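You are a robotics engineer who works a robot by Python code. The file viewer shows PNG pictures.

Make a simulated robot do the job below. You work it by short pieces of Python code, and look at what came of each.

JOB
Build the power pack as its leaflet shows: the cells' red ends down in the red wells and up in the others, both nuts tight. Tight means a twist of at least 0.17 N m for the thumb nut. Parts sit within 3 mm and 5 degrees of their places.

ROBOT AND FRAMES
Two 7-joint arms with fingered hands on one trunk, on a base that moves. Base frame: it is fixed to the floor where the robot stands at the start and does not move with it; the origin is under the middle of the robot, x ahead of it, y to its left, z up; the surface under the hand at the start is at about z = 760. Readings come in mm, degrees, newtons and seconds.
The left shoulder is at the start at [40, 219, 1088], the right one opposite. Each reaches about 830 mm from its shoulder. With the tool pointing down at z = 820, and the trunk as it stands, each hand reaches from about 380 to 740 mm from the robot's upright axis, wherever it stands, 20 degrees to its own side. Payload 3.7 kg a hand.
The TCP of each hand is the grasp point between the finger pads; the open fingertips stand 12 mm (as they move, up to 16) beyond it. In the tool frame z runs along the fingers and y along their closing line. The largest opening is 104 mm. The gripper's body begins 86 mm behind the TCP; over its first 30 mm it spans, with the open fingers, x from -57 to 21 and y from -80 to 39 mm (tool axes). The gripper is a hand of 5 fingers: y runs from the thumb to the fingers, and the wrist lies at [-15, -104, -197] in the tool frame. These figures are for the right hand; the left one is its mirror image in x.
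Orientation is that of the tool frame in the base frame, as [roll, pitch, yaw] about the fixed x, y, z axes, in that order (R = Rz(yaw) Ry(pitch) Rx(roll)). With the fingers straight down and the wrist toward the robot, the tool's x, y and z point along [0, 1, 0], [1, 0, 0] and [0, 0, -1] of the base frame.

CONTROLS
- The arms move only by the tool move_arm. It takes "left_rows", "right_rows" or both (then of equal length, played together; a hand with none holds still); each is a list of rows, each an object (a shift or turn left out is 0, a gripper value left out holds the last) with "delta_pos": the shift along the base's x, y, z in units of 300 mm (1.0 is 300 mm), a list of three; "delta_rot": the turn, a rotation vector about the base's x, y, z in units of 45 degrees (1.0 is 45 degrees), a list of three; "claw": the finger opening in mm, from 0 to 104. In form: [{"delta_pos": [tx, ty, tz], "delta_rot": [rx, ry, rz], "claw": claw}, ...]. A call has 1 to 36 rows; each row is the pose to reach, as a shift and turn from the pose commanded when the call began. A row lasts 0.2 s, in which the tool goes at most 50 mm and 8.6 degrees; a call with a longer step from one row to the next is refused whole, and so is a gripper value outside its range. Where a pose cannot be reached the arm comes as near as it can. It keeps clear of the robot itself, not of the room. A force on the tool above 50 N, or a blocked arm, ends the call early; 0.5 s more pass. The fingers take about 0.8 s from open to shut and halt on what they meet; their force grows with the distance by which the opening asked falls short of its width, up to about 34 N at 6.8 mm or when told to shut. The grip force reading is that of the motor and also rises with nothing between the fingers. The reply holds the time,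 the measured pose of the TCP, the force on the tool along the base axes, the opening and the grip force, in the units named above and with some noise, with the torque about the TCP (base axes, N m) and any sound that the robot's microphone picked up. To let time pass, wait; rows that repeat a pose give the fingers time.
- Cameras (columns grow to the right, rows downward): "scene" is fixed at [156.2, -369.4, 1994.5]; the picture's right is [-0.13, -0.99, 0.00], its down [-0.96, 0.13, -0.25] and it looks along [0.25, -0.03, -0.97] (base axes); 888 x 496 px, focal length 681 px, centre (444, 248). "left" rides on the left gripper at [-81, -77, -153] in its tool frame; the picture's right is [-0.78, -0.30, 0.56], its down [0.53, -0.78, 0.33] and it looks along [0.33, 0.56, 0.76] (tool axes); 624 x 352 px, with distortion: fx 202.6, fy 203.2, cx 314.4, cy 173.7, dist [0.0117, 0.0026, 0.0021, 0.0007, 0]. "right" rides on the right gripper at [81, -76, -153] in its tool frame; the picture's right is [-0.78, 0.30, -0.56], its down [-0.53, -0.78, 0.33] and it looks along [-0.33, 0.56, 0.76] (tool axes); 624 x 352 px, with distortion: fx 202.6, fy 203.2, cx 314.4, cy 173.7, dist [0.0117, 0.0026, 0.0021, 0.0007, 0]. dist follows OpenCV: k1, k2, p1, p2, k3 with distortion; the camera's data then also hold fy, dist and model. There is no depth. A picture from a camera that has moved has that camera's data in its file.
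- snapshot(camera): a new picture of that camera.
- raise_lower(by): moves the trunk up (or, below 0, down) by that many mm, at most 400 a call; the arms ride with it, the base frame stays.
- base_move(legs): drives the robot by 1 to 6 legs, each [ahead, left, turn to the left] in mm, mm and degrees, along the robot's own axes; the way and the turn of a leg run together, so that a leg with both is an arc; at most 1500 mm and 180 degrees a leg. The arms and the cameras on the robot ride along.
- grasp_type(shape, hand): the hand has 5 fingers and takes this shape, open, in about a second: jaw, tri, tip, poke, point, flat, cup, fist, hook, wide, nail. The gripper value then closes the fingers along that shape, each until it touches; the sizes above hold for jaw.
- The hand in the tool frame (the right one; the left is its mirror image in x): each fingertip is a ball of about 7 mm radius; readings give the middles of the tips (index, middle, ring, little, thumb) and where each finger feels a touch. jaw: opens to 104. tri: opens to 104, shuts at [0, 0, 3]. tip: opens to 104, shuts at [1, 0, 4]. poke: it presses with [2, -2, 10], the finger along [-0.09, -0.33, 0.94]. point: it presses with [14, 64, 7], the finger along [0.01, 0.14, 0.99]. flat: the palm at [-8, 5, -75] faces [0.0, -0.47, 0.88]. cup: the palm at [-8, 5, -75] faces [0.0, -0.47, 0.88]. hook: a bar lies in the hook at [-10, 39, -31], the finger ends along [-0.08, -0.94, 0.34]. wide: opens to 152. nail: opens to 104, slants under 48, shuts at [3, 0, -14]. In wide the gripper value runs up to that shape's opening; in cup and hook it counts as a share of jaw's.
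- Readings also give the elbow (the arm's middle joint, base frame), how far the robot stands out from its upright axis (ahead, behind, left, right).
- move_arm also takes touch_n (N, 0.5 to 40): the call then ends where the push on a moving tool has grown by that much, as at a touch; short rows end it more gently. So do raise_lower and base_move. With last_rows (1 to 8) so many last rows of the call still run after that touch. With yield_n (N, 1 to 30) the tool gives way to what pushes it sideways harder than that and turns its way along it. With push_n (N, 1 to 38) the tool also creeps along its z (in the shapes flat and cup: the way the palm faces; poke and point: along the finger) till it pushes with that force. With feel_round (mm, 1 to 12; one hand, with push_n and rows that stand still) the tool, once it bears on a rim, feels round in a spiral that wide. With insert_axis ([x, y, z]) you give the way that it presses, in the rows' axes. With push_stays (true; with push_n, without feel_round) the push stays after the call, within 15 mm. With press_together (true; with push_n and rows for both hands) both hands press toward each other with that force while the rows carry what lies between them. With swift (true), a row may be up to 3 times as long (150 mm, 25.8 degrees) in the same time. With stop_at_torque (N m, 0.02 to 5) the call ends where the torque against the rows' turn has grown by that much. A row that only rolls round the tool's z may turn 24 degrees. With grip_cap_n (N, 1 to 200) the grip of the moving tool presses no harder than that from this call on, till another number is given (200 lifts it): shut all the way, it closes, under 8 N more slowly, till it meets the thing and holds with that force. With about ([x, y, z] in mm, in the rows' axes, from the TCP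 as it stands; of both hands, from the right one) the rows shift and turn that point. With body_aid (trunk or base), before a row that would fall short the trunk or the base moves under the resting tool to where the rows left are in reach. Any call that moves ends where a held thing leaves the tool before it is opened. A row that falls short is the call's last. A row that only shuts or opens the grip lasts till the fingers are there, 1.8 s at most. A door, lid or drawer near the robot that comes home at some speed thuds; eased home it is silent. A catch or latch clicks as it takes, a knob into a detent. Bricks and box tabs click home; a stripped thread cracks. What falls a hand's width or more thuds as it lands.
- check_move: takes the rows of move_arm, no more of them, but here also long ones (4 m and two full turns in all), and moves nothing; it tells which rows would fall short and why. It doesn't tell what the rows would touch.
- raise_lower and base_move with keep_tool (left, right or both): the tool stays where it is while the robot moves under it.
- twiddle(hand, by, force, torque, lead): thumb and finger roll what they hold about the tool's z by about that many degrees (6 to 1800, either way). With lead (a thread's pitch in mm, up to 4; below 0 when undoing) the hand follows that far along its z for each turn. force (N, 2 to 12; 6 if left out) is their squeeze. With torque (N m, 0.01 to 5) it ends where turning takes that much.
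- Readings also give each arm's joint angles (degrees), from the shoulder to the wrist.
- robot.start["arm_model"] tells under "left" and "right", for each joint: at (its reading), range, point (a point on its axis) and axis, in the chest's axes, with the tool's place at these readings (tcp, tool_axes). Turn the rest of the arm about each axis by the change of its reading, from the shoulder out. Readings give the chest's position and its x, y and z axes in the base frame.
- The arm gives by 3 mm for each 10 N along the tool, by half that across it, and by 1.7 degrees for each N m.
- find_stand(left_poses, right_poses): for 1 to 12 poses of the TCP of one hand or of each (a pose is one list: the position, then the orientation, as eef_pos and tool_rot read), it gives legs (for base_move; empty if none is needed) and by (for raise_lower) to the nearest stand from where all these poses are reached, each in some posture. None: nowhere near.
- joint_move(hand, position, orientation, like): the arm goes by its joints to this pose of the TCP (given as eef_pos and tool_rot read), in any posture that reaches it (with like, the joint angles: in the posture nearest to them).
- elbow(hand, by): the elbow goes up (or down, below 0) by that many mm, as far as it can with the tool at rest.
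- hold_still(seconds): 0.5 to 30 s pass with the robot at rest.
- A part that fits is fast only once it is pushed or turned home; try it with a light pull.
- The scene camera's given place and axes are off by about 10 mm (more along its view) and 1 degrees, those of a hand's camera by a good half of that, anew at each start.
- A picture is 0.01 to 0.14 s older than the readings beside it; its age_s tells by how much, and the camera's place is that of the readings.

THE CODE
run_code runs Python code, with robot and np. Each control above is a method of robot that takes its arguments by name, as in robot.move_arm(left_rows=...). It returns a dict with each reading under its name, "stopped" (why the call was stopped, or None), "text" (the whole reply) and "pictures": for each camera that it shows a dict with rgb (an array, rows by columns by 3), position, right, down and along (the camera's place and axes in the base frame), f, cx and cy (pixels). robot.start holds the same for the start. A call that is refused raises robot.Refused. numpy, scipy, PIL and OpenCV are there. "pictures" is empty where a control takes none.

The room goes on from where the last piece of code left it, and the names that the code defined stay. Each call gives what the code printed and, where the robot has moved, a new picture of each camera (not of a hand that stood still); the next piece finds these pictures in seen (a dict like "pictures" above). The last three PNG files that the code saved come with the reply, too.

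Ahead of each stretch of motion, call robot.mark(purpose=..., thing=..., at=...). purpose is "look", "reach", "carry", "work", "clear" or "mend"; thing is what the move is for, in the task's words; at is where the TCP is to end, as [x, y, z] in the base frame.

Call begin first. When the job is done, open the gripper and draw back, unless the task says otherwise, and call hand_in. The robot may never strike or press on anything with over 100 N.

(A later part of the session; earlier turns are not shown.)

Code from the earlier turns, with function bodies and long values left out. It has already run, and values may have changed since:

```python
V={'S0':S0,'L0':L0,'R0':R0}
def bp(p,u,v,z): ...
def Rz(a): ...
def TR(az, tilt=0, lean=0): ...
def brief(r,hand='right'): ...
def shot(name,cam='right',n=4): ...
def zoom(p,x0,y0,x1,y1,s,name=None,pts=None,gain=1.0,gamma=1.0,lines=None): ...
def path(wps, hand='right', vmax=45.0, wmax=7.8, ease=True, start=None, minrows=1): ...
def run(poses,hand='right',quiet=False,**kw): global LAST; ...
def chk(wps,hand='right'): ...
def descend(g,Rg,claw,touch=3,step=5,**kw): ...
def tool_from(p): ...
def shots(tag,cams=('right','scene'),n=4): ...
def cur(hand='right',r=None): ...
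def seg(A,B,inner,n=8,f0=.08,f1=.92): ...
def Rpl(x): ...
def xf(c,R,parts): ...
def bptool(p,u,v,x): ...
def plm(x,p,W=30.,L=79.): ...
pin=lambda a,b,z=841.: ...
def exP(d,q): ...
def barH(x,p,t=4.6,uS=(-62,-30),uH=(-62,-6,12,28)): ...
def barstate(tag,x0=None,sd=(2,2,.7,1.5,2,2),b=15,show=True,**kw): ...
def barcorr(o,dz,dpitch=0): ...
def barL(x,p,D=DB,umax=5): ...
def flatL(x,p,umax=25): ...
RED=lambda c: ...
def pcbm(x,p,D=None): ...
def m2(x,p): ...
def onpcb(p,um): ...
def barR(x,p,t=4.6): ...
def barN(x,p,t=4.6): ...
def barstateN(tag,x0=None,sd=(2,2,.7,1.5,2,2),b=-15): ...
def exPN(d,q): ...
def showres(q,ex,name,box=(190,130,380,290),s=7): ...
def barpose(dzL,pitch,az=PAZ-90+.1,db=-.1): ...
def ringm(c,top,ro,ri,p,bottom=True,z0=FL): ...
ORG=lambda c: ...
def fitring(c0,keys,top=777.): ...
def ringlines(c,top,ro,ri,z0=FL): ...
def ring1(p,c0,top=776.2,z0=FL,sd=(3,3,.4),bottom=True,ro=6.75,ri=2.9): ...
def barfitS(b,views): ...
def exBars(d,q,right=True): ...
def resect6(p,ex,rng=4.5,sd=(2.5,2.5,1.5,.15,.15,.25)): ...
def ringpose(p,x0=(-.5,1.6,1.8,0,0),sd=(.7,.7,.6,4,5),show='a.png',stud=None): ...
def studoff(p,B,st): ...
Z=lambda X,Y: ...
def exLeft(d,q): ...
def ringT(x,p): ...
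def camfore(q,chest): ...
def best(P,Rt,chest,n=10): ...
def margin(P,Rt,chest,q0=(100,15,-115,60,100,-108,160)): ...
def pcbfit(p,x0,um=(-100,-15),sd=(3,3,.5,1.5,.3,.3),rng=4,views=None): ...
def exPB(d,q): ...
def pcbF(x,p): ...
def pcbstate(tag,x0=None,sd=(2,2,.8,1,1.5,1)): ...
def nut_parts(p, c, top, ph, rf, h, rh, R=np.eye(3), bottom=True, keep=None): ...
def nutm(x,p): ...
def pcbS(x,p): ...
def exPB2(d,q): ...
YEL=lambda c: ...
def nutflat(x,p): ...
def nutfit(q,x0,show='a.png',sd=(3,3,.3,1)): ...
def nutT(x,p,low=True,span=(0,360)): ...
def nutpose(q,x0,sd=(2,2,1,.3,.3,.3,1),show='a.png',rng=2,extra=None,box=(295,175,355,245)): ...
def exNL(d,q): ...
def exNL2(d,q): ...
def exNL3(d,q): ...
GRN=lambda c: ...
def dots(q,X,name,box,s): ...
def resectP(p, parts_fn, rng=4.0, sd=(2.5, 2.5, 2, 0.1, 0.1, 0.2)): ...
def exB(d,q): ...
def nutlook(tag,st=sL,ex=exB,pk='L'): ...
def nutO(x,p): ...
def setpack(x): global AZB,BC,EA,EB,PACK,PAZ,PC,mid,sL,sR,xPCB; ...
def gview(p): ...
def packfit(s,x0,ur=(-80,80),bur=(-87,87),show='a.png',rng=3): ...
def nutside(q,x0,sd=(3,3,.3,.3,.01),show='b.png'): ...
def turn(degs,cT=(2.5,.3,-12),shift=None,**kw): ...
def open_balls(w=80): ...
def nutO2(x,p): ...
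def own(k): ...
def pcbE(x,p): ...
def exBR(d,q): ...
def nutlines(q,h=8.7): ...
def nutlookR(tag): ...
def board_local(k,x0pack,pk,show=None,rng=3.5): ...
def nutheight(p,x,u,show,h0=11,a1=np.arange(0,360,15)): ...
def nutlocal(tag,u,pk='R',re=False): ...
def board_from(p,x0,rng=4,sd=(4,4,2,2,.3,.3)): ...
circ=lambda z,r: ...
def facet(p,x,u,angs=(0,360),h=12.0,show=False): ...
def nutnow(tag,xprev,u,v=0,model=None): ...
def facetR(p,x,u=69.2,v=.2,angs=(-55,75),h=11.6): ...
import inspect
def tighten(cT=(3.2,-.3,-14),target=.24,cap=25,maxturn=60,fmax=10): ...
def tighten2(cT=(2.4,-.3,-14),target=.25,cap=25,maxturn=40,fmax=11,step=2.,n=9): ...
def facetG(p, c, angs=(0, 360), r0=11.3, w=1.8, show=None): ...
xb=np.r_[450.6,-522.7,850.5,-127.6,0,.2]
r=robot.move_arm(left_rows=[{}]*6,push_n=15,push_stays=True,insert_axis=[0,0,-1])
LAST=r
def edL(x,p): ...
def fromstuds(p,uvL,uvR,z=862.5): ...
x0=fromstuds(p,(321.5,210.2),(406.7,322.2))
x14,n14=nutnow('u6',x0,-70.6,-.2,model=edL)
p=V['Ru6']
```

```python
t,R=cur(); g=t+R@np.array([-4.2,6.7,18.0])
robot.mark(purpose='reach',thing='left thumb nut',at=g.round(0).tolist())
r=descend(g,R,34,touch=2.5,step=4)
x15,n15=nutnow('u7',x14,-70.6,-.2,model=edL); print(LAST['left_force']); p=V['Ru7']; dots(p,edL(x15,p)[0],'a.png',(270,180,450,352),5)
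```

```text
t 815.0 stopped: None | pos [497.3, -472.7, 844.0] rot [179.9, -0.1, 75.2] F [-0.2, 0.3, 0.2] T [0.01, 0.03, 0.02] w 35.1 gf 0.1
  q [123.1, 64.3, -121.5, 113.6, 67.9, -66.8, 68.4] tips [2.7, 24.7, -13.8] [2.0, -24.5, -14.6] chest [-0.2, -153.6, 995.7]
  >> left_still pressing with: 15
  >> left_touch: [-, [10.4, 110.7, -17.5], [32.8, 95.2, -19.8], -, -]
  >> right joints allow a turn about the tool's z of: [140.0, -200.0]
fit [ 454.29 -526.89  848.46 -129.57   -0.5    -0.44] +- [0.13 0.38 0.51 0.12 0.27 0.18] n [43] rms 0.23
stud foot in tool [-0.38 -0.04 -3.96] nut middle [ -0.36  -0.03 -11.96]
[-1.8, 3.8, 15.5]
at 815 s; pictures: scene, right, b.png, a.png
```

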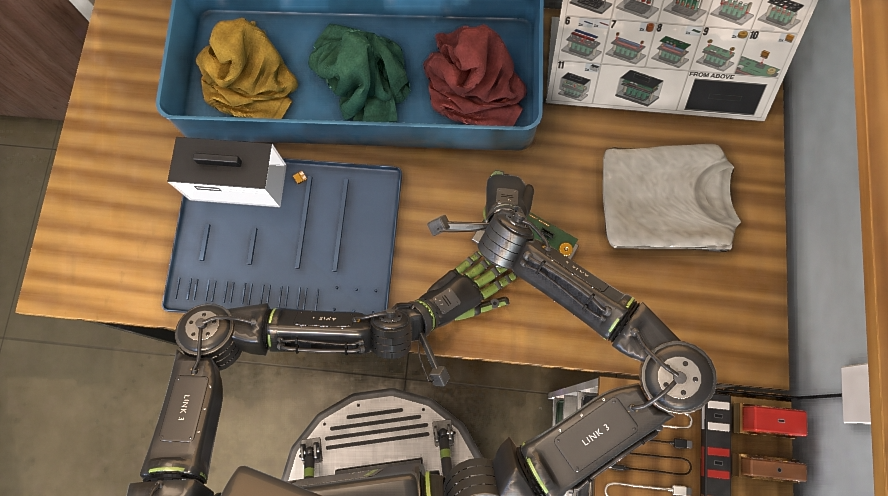

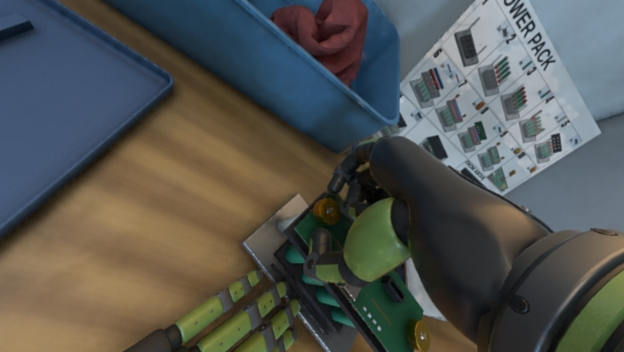

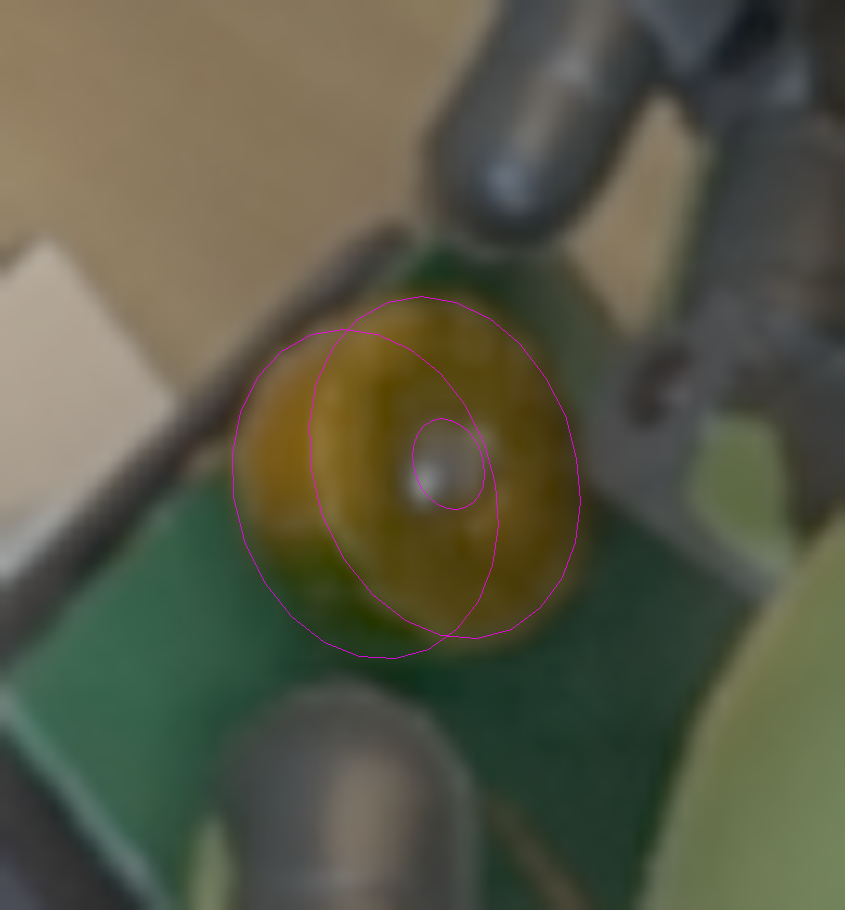

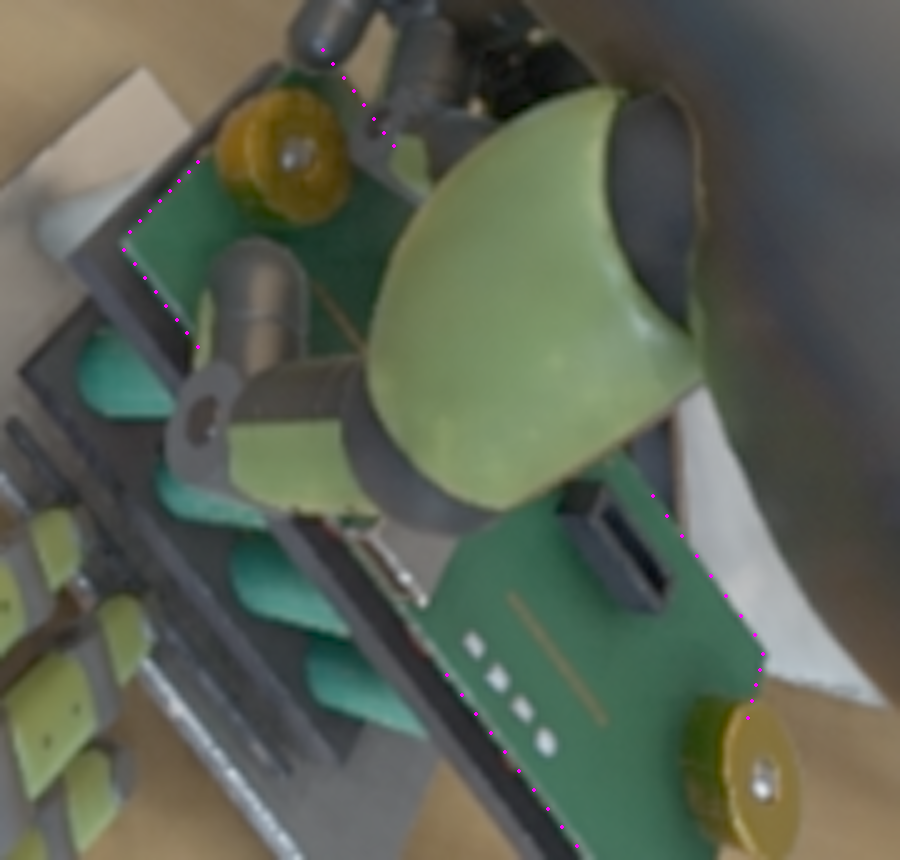

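```python
t,R=cur(); g=t+R@np.array([-1.3,.1,1.7])
robot.mark(purpose='work',thing='left thumb nut',at=g.round(0).tolist())
r=run([(g,R,34)])
x16,n16=nutnow('u8',x15,-70.6,-.2,model=edL)
print(n16)
if abs(n16[0]-.9)<1.0 and abs(n16[1])<1.6:
    ok=tighten2(maxturn=85,step=2.5,n=9)
    shots('u9',['right','scene'],4); print(LAST['left_force'])
    zoom(V['last_grip'],295,175,360,245,13,'a.png',gamma=.6)
```

```text
t 815.7 stopped: None | pos [497.4, -473.6, 842.6] rot [179.9, -0.1, 75.2] F [0.0, -0.3, 1.9] T [-0.03, -0.04, 0.0] w 35.2 gf 0.1
  q [123.0, 64.5, -121.5, 113.6, 67.7, -66.7, 68.4] tips [2.7, 24.7, -13.8] [2.0, -24.5, -14.6] chest [-0.2, -153.6, 995.7]
  >> left_still pressing with: 15
  >> left_touch: [-, [11.2, 111.1, -18.4], [32.0, 96.6, -20.1], -, -]
  >> right joints allow a turn about the tool's z of: [140.0, -200.0]
fit [ 454.93 -526.59  848.49 -129.4    -0.52   -0.43] +- [0.13 0.39 0.51 0.12 0.26 0.18] n [43] rms 0.22
stud foot in tool [ 0.36 -0.33 -5.21] nut middle [  0.37  -0.32 -13.21]
[  0.37  -0.32 -13.21]
t 816.4 stopped: None | pos [497.6, -472.0, 843.3] rot [179.8, -0.1, 75.2] F [1.3, -0.1, 3.3] T [0.0, -0.04, -0.01] w 25.3 gf 0.0
  q [123.0, 64.5, -121.5, 113.6, 67.8, -66.7, 68.4] tips [3.2, 18.8, -12.9] [1.4, -19.6, -15.3] chest [-0.2, -153.6, 995.7]
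  >> left_mean force: [0.01, 2.59, 15.88]
  >> left_still pressing with: 15
  >> left_touch: [-, [12.0, 112.6, -18.2], [33.0, 97.5, -19.5], -, -]
  >> right_mean force: [0.14, 0.18, 2.83]
  >> right joints allow a turn about the tool's z of: [140.0, -200.0]
t 819.2 stopped: None | pos [498.0, -472.7, 843.9] rot [179.8, -0.1, 52.7] F [0.3, 2.4, 1.9] T [-0.06, -0.07, 0.11] w 7.8 gf 25.0
  q [120.9, 57.4, -120.1, 112.7, 66.0, -80.9, 93.1] tips [4.3, 9.0, -14.3] [-1.5, -13.1, -14.8] chest [0.1, -153.2, 995.7]
  >> left_still pressing with: 15
  >> left_touch: [-, [11.1, 110.3, -18.0], [33.0, 96.1, -19.1], -, -]
  >> right_touch: [[3.3, 7.1, -11.3], -, -, -, [-0.9, -11.6, -14.4]]
  >> right joints allow a turn about the tool's z of: [120.0, -220.0]
t 821.5 stopped: None | pos [497.8, -471.7, 844.6] rot [-180.0, 0.1, 30.4] F [1.7, 5.5, 4.1] T [-0.04, 0.02, 0.18] w 8.2 gf 13.7
  q [118.8, 49.2, -119.3, 106.9, 71.6, -92.9, 113.4] tips [6.1, 10.9, -14.1] [-7.3, -14.2, -14.4] chest [-0.0, -151.8, 996.8]
  >> left_still pressing with: 15
  >> left_touch: [-, [11.2, 110.9, -17.9], [31.6, 96.1, -20.2], -, -]
  >> right joints allow a turn about the tool's z of: [90.0, -240.0]
t 822.2 stopped: stopped in row 1 (right hand): the torque grew by the amount asked; the commanded pose is now the measured one | pos [499.6, -471.5, 845.8] rot [179.8, 0.0, 30.9] F [0.9, 1.2, 0.3] T [-0.03, -0.01, 0.21] w 11.6 gf 24.7
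  q [118.8, 49.1, -119.2, 106.8, 71.5, -92.8, 112.9] tips [4.1, 13.9, -13.0] [-8.0, -16.0, -13.5] chest [-0.1, -153.7, 995.5]
  >> left_still pressing with: 15
  >> left_touch: [-, [10.9, 111.3, -17.7], [32.7, 95.8, -20.4], -, -]
  >> right joints allow a turn about the tool's z of: [90.0, -240.0]
  >> stopped in row 1 (right hand): the torque grew by the amount asked; the commanded pose is now the measured one
t 824.1 stopped: stopped in row 5 (right hand): the torque grew by the amount asked; the commanded pose is now the measured one | pos [499.3, -471.5, 843.4] rot [-179.8, 0.0, 22.5] F [3.5, -1.3, -1.3] T [0.05, 0.03, 0.18] w 8.9 gf 25.2
  q [117.5, 46.7, -118.2, 103.6, 74.3, -97.0, 119.2] tips [3.5, 10.4, -13.6] [-8.0, -14.5, -14.0] chest [0.3, -154.0, 995.6]
  >> left_still pressing with: 15
  >> left_touch: [-, [11.0, 111.1, -18.5], [31.6, 97.1, -19.2], -, -]
  >> right_touch: [[1.0, 7.8, -13.0], -, -, -, [-6.0, -11.1, -13.7]]
  >> right joints allow a turn about the tool's z of: [90.0, -250.0]
  >> stopped in row 5 (right hand): the torque grew by the amount asked; the commanded pose is now the measured one
t 825.2 stopped: stopped in row 3 (right hand): the torque grew by the amount asked; the commanded pose is now the measured one | pos [499.6, -471.7, 843.0] rot [-179.7, 0.1, 18.2] F [1.4, -1.1, -0.9] T [0.0, -0.02, 0.11] w 7.1 gf 25.4
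  q [116.6, 45.5, -117.6, 101.7, 75.7, -99.0, 122.3] tips [3.9, 8.9, -14.2] [-8.8, -13.1, -13.6] chest [0.1, -154.1, 995.6]
  >> left_still pressing with: 15
  >> left_touch: [-, [11.4, 112.1, -18.3], [33.3, 96.2, -20.2], -, -]
  >> right_touch: [[2.3, 6.3, -11.0], -, -, -, [-6.2, -10.8, -14.3]]
  >> right joints allow a turn about the tool's z of: [80.0, -250.0]
  >> stopped in row 3 (right hand): the torque grew by the amount asked; the commanded pose is now the measured one
t 826.5 stopped: None | pos [499.6, -471.8, 843.5] rot [-179.5, 0.0, 17.9] F [0.8, 0.7, -0.2] T [-0.01, -0.02, 0.02] w 34.1 gf 0.2
  q [116.6, 45.4, -117.6, 101.5, 75.9, -99.1, 122.4] tips [2.1, 22.8, -13.3] [1.4, -23.9, -15.1] chest [-0.0, -154.0, 995.6]
  >> left_mean force: [-0.3, 1.52, 16.28]
  >> left_still pressing with: 15
  >> left_touch: [-, [11.2, 109.5, -17.1], [31.7, 96.6, -19.2], -, -]
  >> right_mean force: [0.76, -0.46, -0.21]
  >> right joints allow a turn about the tool's z of: [80.0, -250.0]
turned 57.0 reached False
[1.3, 0.6, 16.8]
at 827 s; pictures: scene, right, b.png, a.png
```

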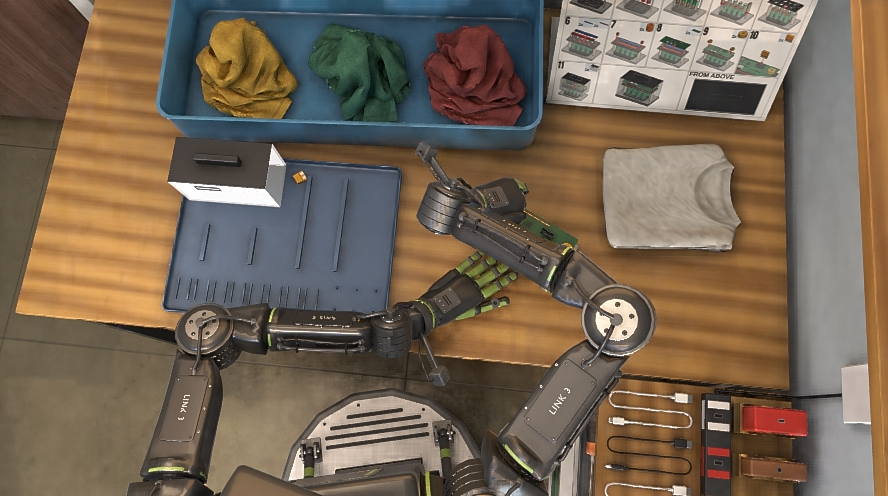

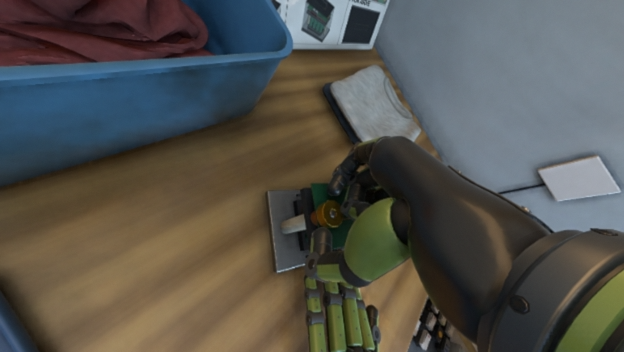

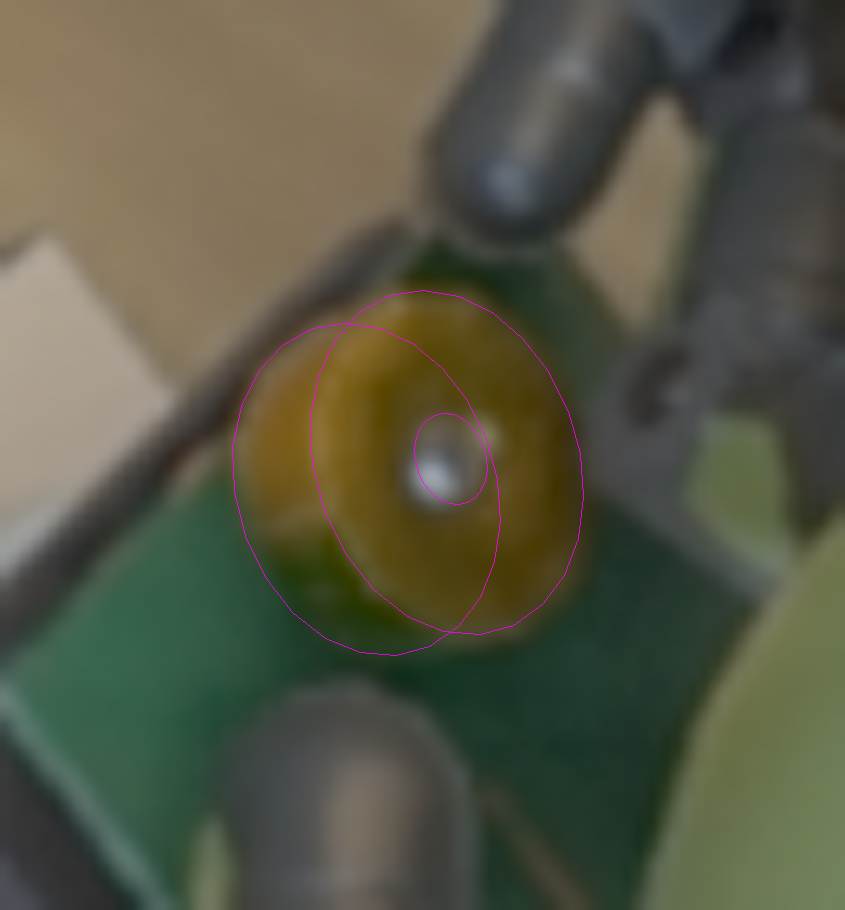

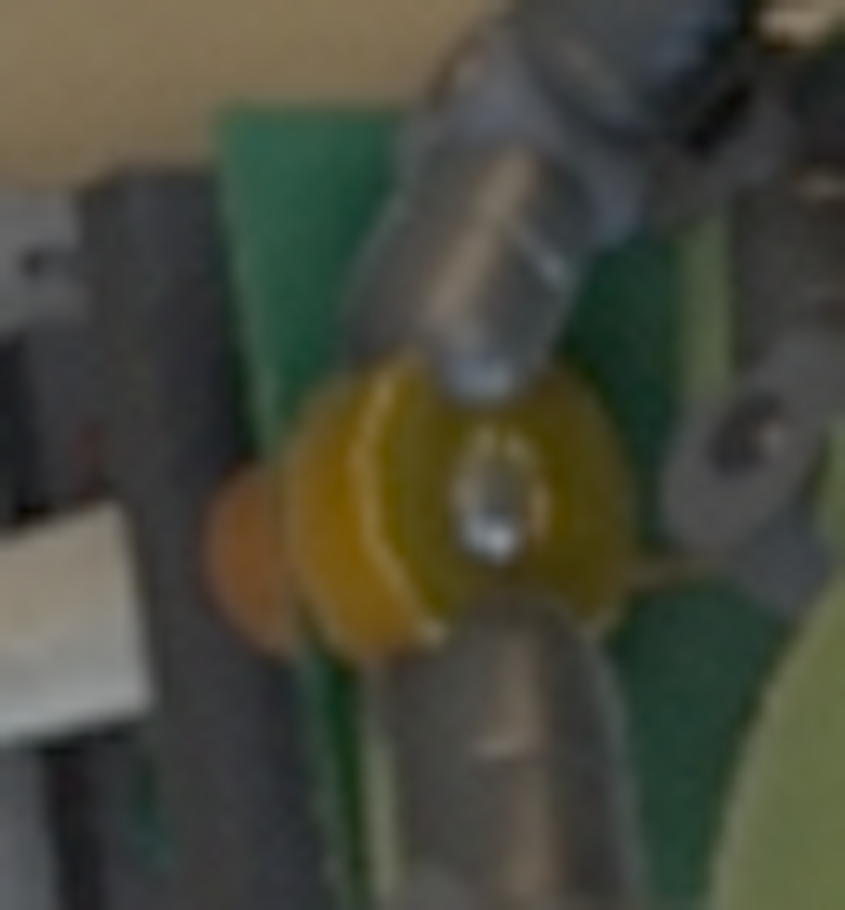

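```python
def edL2(x,p):
    c=np.array(x[:3]);R=Rpl(x);L,W=79,30;A=lambda u,v,w=0:np.array([u,v,w],float)
    return xf(c,R,[seg(A(-L,14,-1),A(-L,W,-1),A(4,0),8),seg(A(-L,W),A(-66,W),A(0,-4),6)])
p=shot('Ru9','right',8); p['rt']=tool_from(p); t,R=p['rt']
zoom(p,285,170,365,260,11,'a.png',gamma=.6)
cL=np.ravel(bp(p,332.0,212.5,862.0)); print(cL,(cL-t)@R)
for nm,x in [('Ru6',x14),('Ru7',x15),('Ru8',x16)]:
    print(nm,facet(V[nm],x,-70.6), facetG(V[nm],x[:3]+Rpl(x)@[-70.6,-.2,11.8]))
print(facetG(p,cL)); print(facet(p,np.r_[cL-[0,0,12],x16[3],0,0],0))
```

```text
[ 497.41 -470.9   862.  ] [ -2.69  -1.38 -17.7 ]
Ru6 (np.float64(8.6), np.float64(0.057), np.float64(0.385), array([-0.9, -1.9])) (26.5, 0.062, 0.116)
Ru7 (np.float64(5.4), np.float64(0.11), np.float64(0.583), array([-0.8, -1.2])) (3.8, 0.039, 0.128)
Ru8 (np.float64(3.0), np.float64(0.078), np.float64(0.599), array([-0.9, -1.4])) (28.4, 0.064, 0.127)
(25.6, 0.059, 0.158)
(np.float64(10.7), np.float64(0.1), np.float64(0.556), array([-0.6, -0.5]))
at 827 s; pictures: a.png
```

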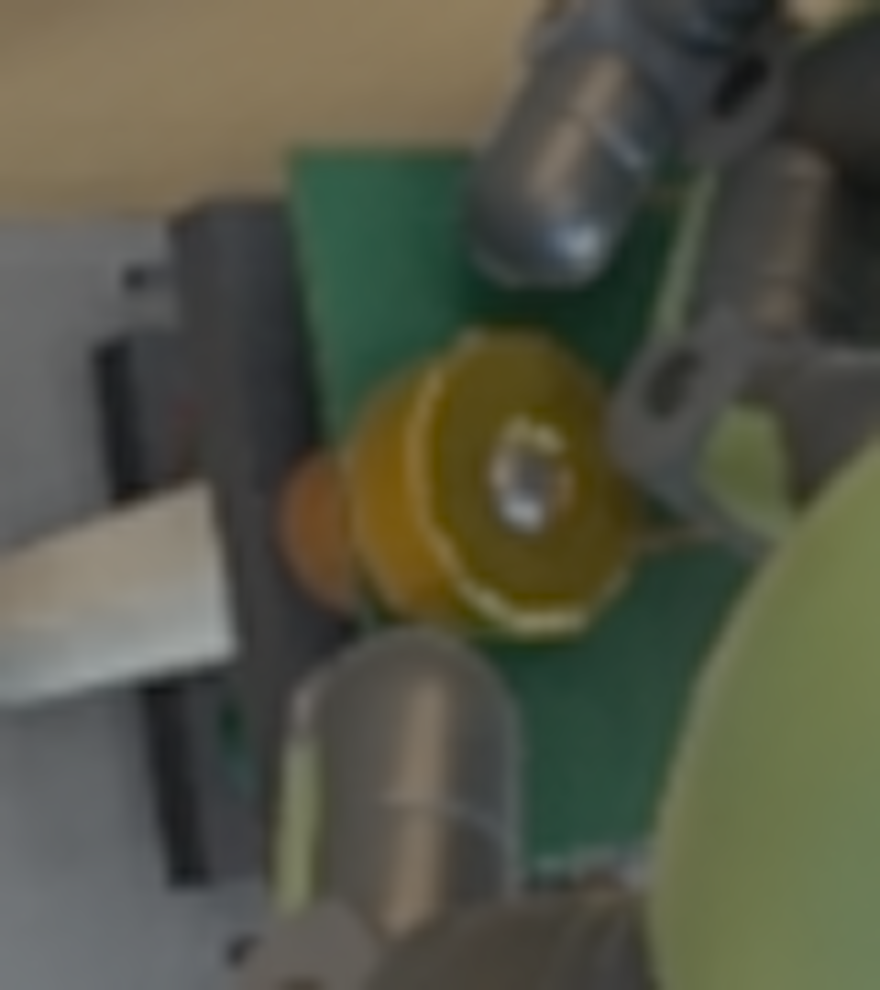

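```python
def ray_tool(p,u,v,zt):
    t,R=p['rt']; A=np.ravel(bp(p,u,v,850.)); B=np.ravel(bp(p,u,v,900.)); a=(A-t)@R; b=(B-t)@R; return a+(b-a)*(zt-a[2])/(b[2]-a[2])
good=ray_tool(p,295+443/13-.5,175+448/13-.5,-19.); now=ray_tool(p,332.7,213.1,-19.); print(good,now)
t,R=cur(); g=t+R@np.r_[(now-good)[:2],-.9]
r=run([(g,R,34)])
p=shot('Rv0','right',6); p['rt']=tool_from(p); zoom(p,295,175,360,245,13,'b.png',gamma=.6)
```

```text
[  2.36  -0.95 -19.  ] [ -2.67  -2.24 -19.  ]
t 827.2 stopped: None | pos [494.4, -473.1, 846.0] rot [-179.5, 0.0, 17.9] F [0.1, -1.1, 0.3] T [0.01, -0.01, 0.03] w 34.0 gf 0.0
  q [117.0, 46.2, -117.5, 102.8, 75.9, -99.5, 122.8] tips [2.3, 23.9, -12.7] [1.3, -25.3, -15.9] chest [-0.1, -154.0, 995.6]
  >> left_still pressing with: 15
  >> left_touch: [-, [10.8, 111.5, -18.0], [32.6, 96.2, -19.0], -, -]
  >> right joints allow a turn about the tool's z of: [80.0, -260.0]
at 827 s; pictures: scene, right, b.png
```

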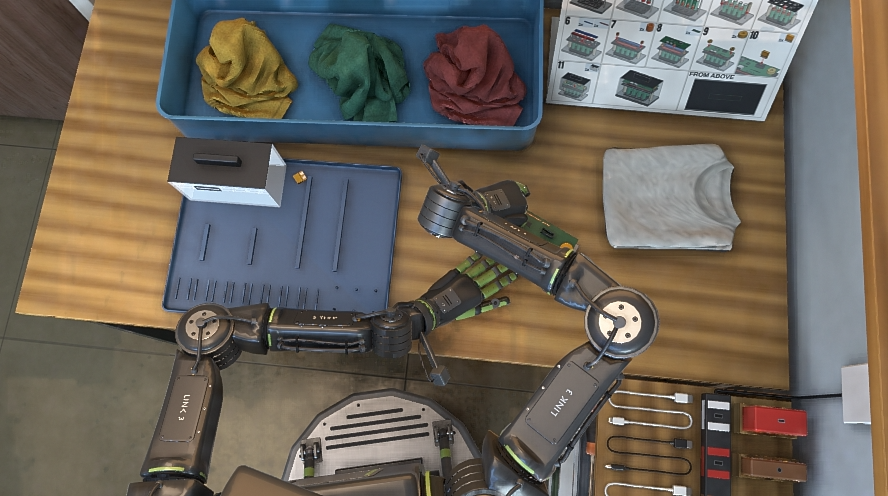

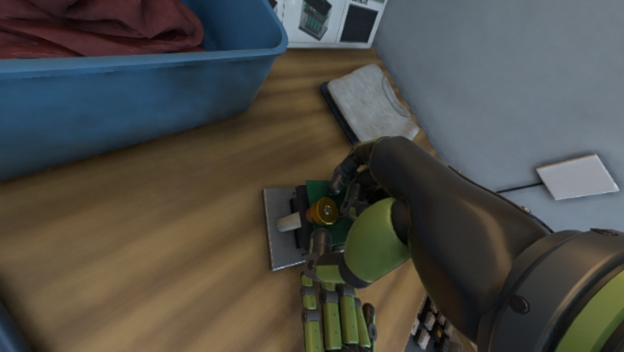

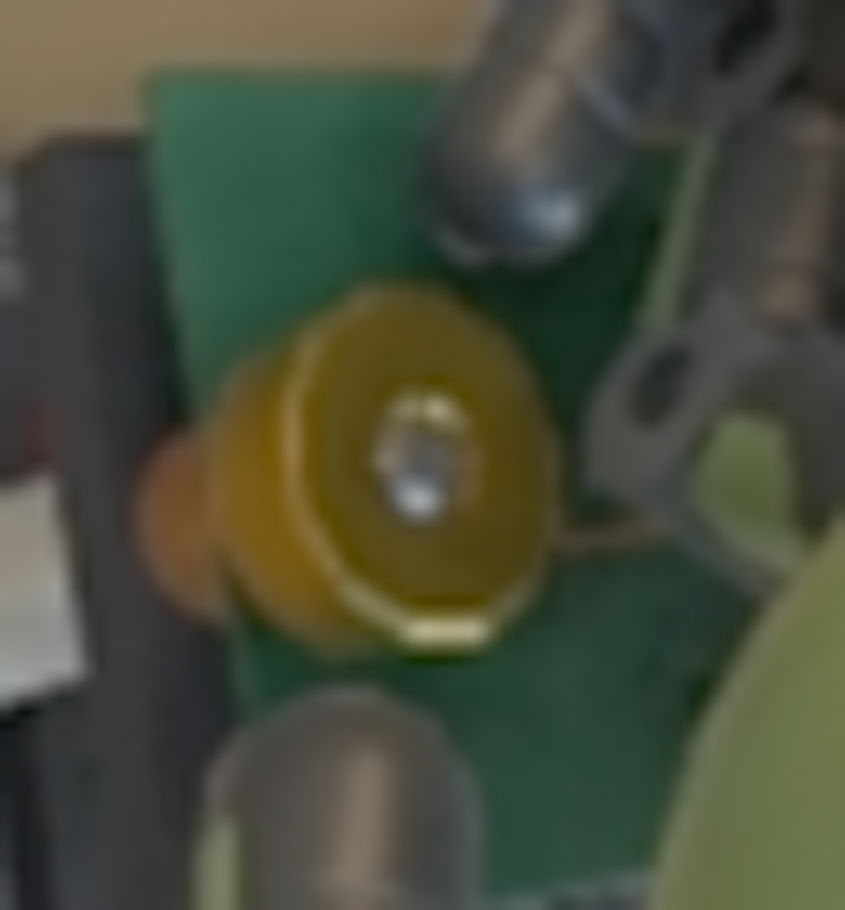

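```python
t,R=cur(); g=t+R@np.array([.8,-.5,.7])
r=run([(g,R,34)],quiet=True)
t,R=cur(); r=run([(t,R,0)],grip_cap_n=25)
if r['right_grasp_force']>15 and r['right_width']>9:
    r=turn(list(2.*np.arange(1,11)),cT=(2.2,-.5,-14),stop_at_torque=.28)
p=dict(robot.snapshot(camera='right')['pictures']['right']); p['cam']='right'; zoom(p,295,175,360,245,13,'a.png',gamma=.6)
```

```text
t 829.6 stopped: None | pos [495.2, -471.9, 846.1] rot [-179.4, 0.0, 17.9] F [0.1, -0.7, 1.1] T [0.03, 0.0, 0.01] w 16.3 gf 24.9
  q [116.8, 46.0, -117.4, 102.6, 76.0, -99.5, 122.9] tips [2.8, 14.4, -12.8] [2.1, -16.9, -14.7] chest [-0.1, -153.9, 995.6]
  >> left_mean force: [-0.86, 2.52, 15.12]
  >> left_still pressing with: 15
  >> left_touch: [-, [10.6, 111.1, -17.6], [31.9, 96.0, -19.3], -, -]
  >> right_mean force: [0.22, -0.43, 0.25]
  >> right_touch: [[2.6, 11.2, -10.0], -, -, -, [0.3, -11.0, -9.8]]
  >> right joints allow a turn about the tool's z of: [80.0, -260.0]
t 833.5 stopped: stopped in row 10 (right hand): the torque grew by the amount asked; the commanded pose is now the measured one | pos [494.8, -471.6, 845.8] rot [-179.7, 0.1, 1.9] F [-2.1, 0.9, 0.0] T [0.07, -0.01, 0.16] w 13.6 gf 24.7
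  q [114.3, 41.8, -115.9, 95.7, 81.5, -106.2, 134.8] tips [3.6, 13.4, -12.7] [1.3, -16.0, -14.4] chest [-0.1, -154.0, 995.6]
  >> left_still pressing with: 15
  >> left_touch: [-, [11.0, 112.3, -18.0], [32.7, 96.4, -18.3], -, -]
  >> right_touch: [[2.1, 9.7, -11.9], -, -, -, [1.5, -11.0, -11.7]]
  >> right joints allow a turn about the tool's z of: [60.0, -270.0]
  >> stopped in row 10 (right hand): the torque grew by the amount asked; the commanded pose is now the measured one
at 834 s; pictures: scene, right, a.png
```

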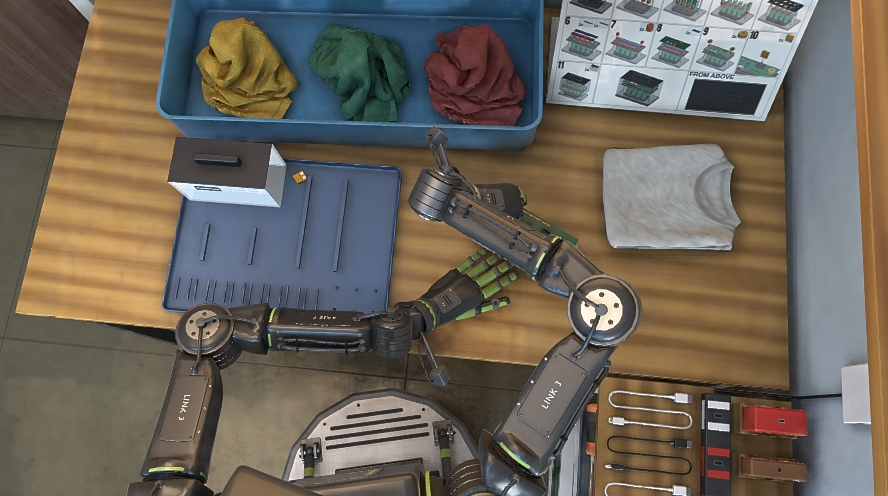

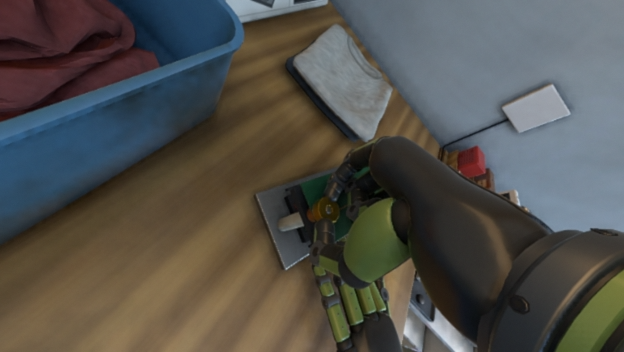

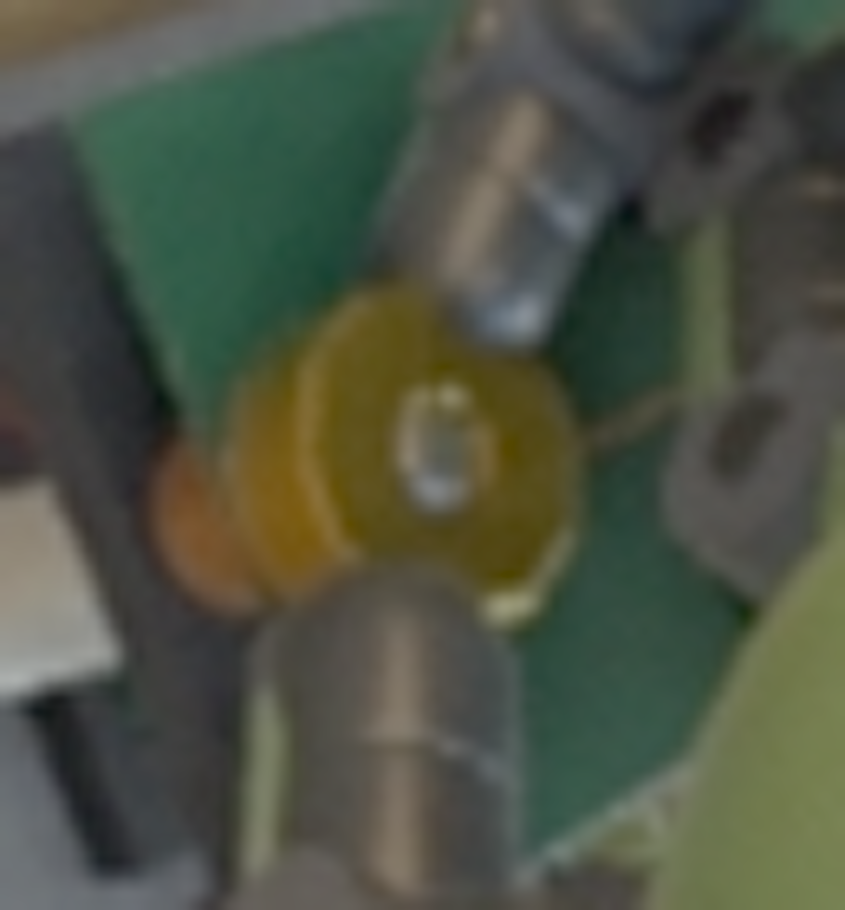

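```python
r=turn(list(1.5*np.arange(1,9)),cT=(2.2,-.5,-14),stop_at_torque=.22)
p=dict(robot.snapshot(camera='right')['pictures']['right']); p['cam']='right'; zoom(p,295,175,360,245,13,'a.png',gamma=.6)
s=robot.snapshot(camera='right'); print([k for k in s if k!='pictures'], s.get('right_ft_torque'))
```

```text
t 835.8 stopped: stopped in row 6 (right hand): the torque grew by the amount asked; the commanded pose is now the measured one | pos [495.4, -471.1, 846.2] rot [-179.5, 0.0, -5.1] F [-2.2, 1.1, -0.3] T [0.04, -0.02, 0.36] w 13.0 gf 24.2
  q [115.7, 39.2, -119.0, 92.0, 86.6, -106.3, 139.6] tips [3.6, 13.4, -12.7] [-0.2, -16.5, -14.7] chest [-0.1, -153.8, 995.3]
  >> left_still pressing with: 15
  >> left_touch: [-, [10.9, 111.4, -18.6], [33.1, 95.2, -19.5], -, -]
  >> right_touch: [[1.9, 11.2, -11.7], -, -, -, [3.2, -10.7, -10.7]]
  >> right joints allow a turn about the tool's z of: [60.0, -280.0]
  >> stopped in row 6 (right hand): the torque grew by the amount asked; the commanded pose is now the measured one
['stopped', 'text', 'taken'] None
at 836 s; pictures: scene, right, a.png
```

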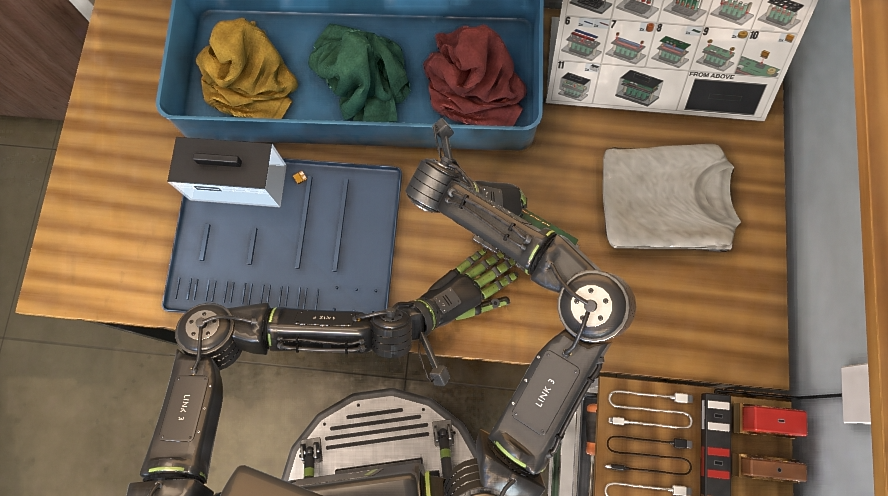

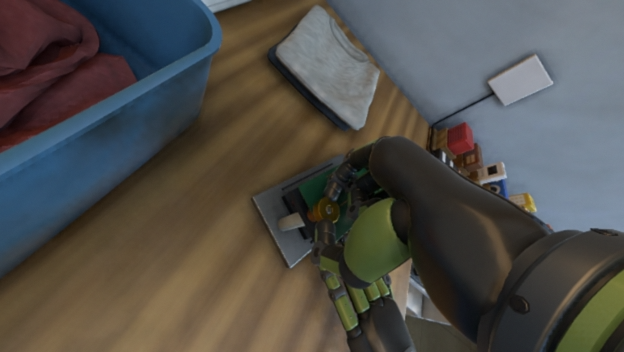

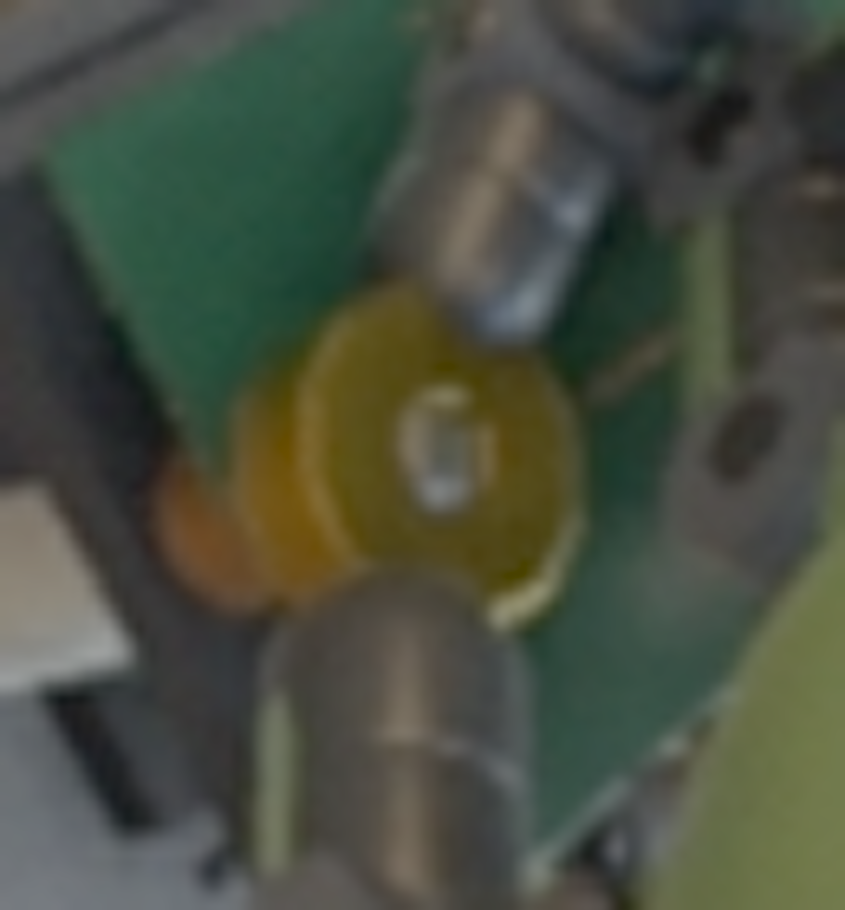

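```python
r=robot.move_arm(right_rows=[{'claw':34}]); LAST=r; brief(r)
t,R=cur()
xb=np.r_[452.5,-524.5,849.3,-128.6,0,0]
nR=xb[:3]+Rpl(xb)@[69.2,.2,0]; Rg=TR(-35); gR=nR-Rg@np.array([1.3,-.8,-4.5]); print(nR,gR)
wps=[(t+[0,0,20],Rz(5)@R,34),((t+gR)/2+[0,0,27],TR(-62),35),(gR+[0,0,15],Rg,35)]
chk(wps)
robot.mark(purpose='reach',thing='right thumb nut',at=gR.round(0).tolist())
r=run(path(wps,vmax=30)); print(LAST['left_force'])
x17,n17=nutnow('v1',xb,69.2,.2); p=V['Rv1']; dots(p,pcbE(x17,gview(p))[0],'a.png',(110,60,360,280),4)
```

```text
t 837.1 stopped: None | pos [496.3, -471.6, 846.2] rot [-179.6, 0.2, -5.8] F [-0.2, 0.1, 0.3] T [-0.01, 0.0, 0.0] w 34.8 gf 0.0
  q [115.7, 39.0, -119.1, 91.5, 86.8, -106.6, 140.0] tips [2.3, 25.1, -13.0] [0.9, -24.9, -15.4] chest [-0.0, -153.8, 995.3]
  >> left_mean force: [-0.83, 1.99, 14.7]
  >> left_still pressing with: 15
  >> left_touch: [-, [10.4, 110.4, -18.5], [33.2, 95.5, -18.6], -, -]
  >> right_mean force: [-0.83, 0.44, -0.43]
  >> right joints allow a turn about the tool's z of: [60.0, -280.0]
[ 409.48 -578.71  849.3 ] [ 409.39 -580.23  844.8 ]
every row is in reach
t 839.4 stopped: None | pos [406.8, -580.2, 861.7] rot [179.7, 0.0, 55.0] F [-0.5, -0.4, 0.0] T [0.01, 0.0, -0.04] w 34.8 gf 0.0
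  q [131.8, 87.1, -120.2, 123.9, 63.0, -86.0, 70.2] tips [2.3, 25.1, -13.0] [0.9, -24.9, -15.4] chest [-0.0, -153.5, 997.2]
  >> left_still pressing with: 15
  >> left_touch: [-, [10.5, 110.8, -17.8], [32.6, 97.1, -18.8], -, -]
  >> right joints allow a turn about the tool's z of: [120.0, -220.0]
[-0.8, 1.9, 15.2]
fit [ 452.98 -527.2   849.44 -129.7     0.08    0.24] +- [0.3  0.12 0.45 0.11 0.26 0.22] n [49] rms 0.15
stud foot in tool [-0.49  0.97 10.87] nut middle [-0.49  1.    2.87]
at 839 s; pictures: scene, right, b.png, a.png
```

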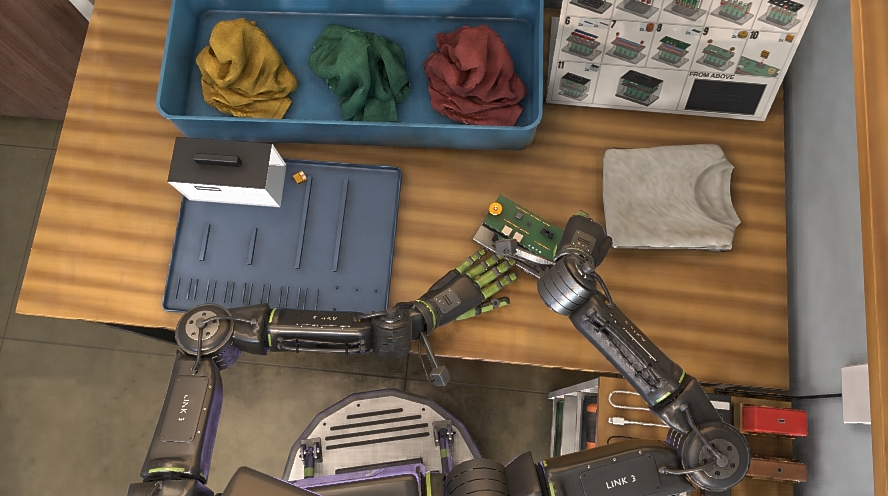

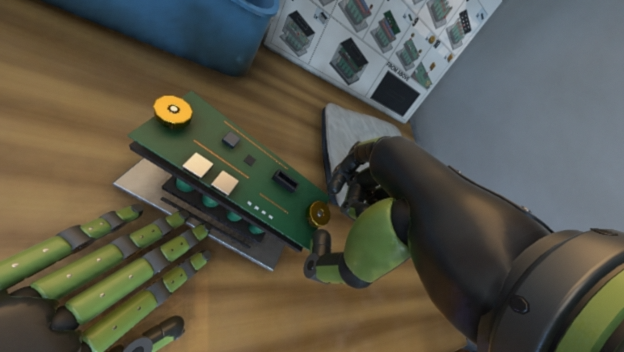

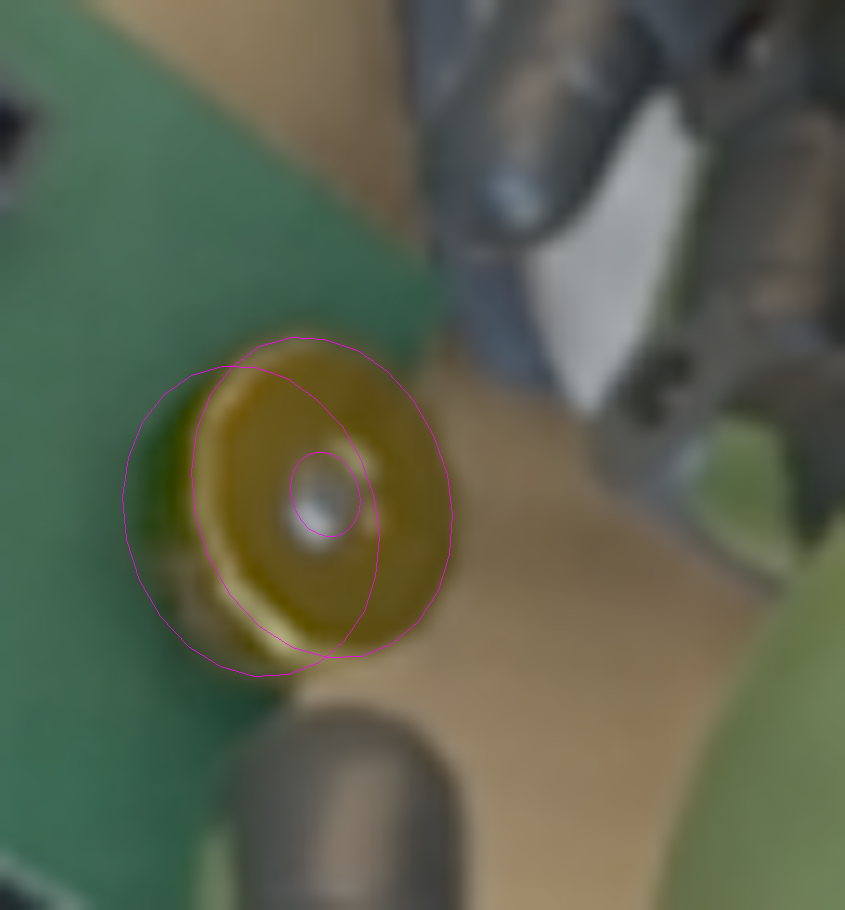

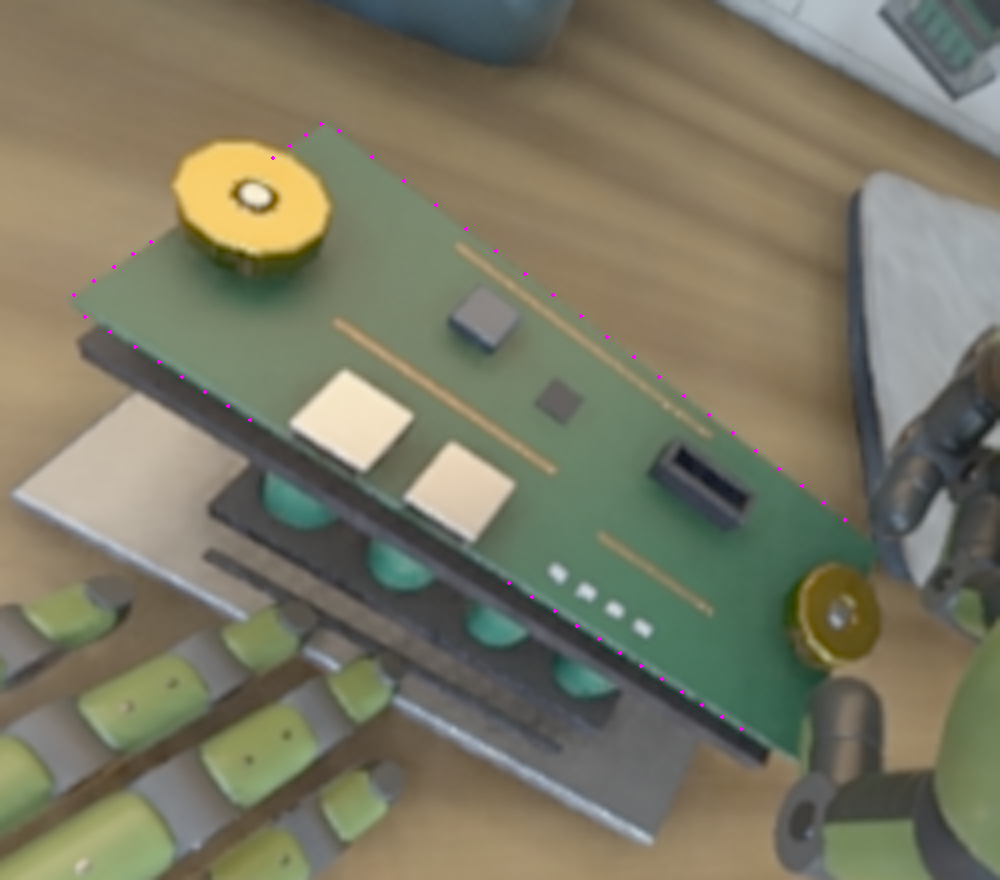

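```python
print('left nut facet',facet(V['Rv1'],x17,-70))
t,R=cur(); g=t+R@np.array([-1.8,1.6,15.9])
r=descend(g,R,34,touch=2.5,step=4)
x18,n18=nutnow('v2',x17,69.2,.2); print(LAST['left_force'],facet(V['Rv2'],x18,-70),facetR(V['Rv2'],x18))
```

```text
left nut facet (np.float64(10.1), np.float64(0.135), np.float64(0.069), array([-0.5, -0.7]))
t 840.7 stopped: None | pos [408.7, -581.0, 845.8] rot [179.9, 0.0, 54.9] F [0.0, -0.8, -0.5] T [-0.01, 0.02, -0.01] w 34.8 gf 0.1
  q [129.6, 87.6, -121.2, 124.0, 60.9, -83.9, 71.2] tips [2.3, 25.1, -13.0] [0.9, -24.9, -15.4] chest [0.1, -153.5, 997.2]
  >> left_still pressing with: 15
  >> left_touch: [-, [10.5, 111.8, -19.0], [32.6, 95.7, -20.2], -, -]
  >> right joints allow a turn about the tool's z of: [120.0, -220.0]
fit [ 453.9  -527.73  850.05 -129.7     0.12    0.34] +- [0.31 0.12 0.41 0.11 0.26 0.21] n [49] rms 0.16
stud foot in tool [ 0.69 -0.98 -4.96] nut middle [  0.67  -0.95 -12.96]
[-0.6, 0.3, 14.3] (np.float64(10.1), np.float64(0.147), np.float64(0.059), array([-0.6, -0.7])) (4.6, 0.127, 0.178)
at 841 s; pictures: scene, right, b.png
```

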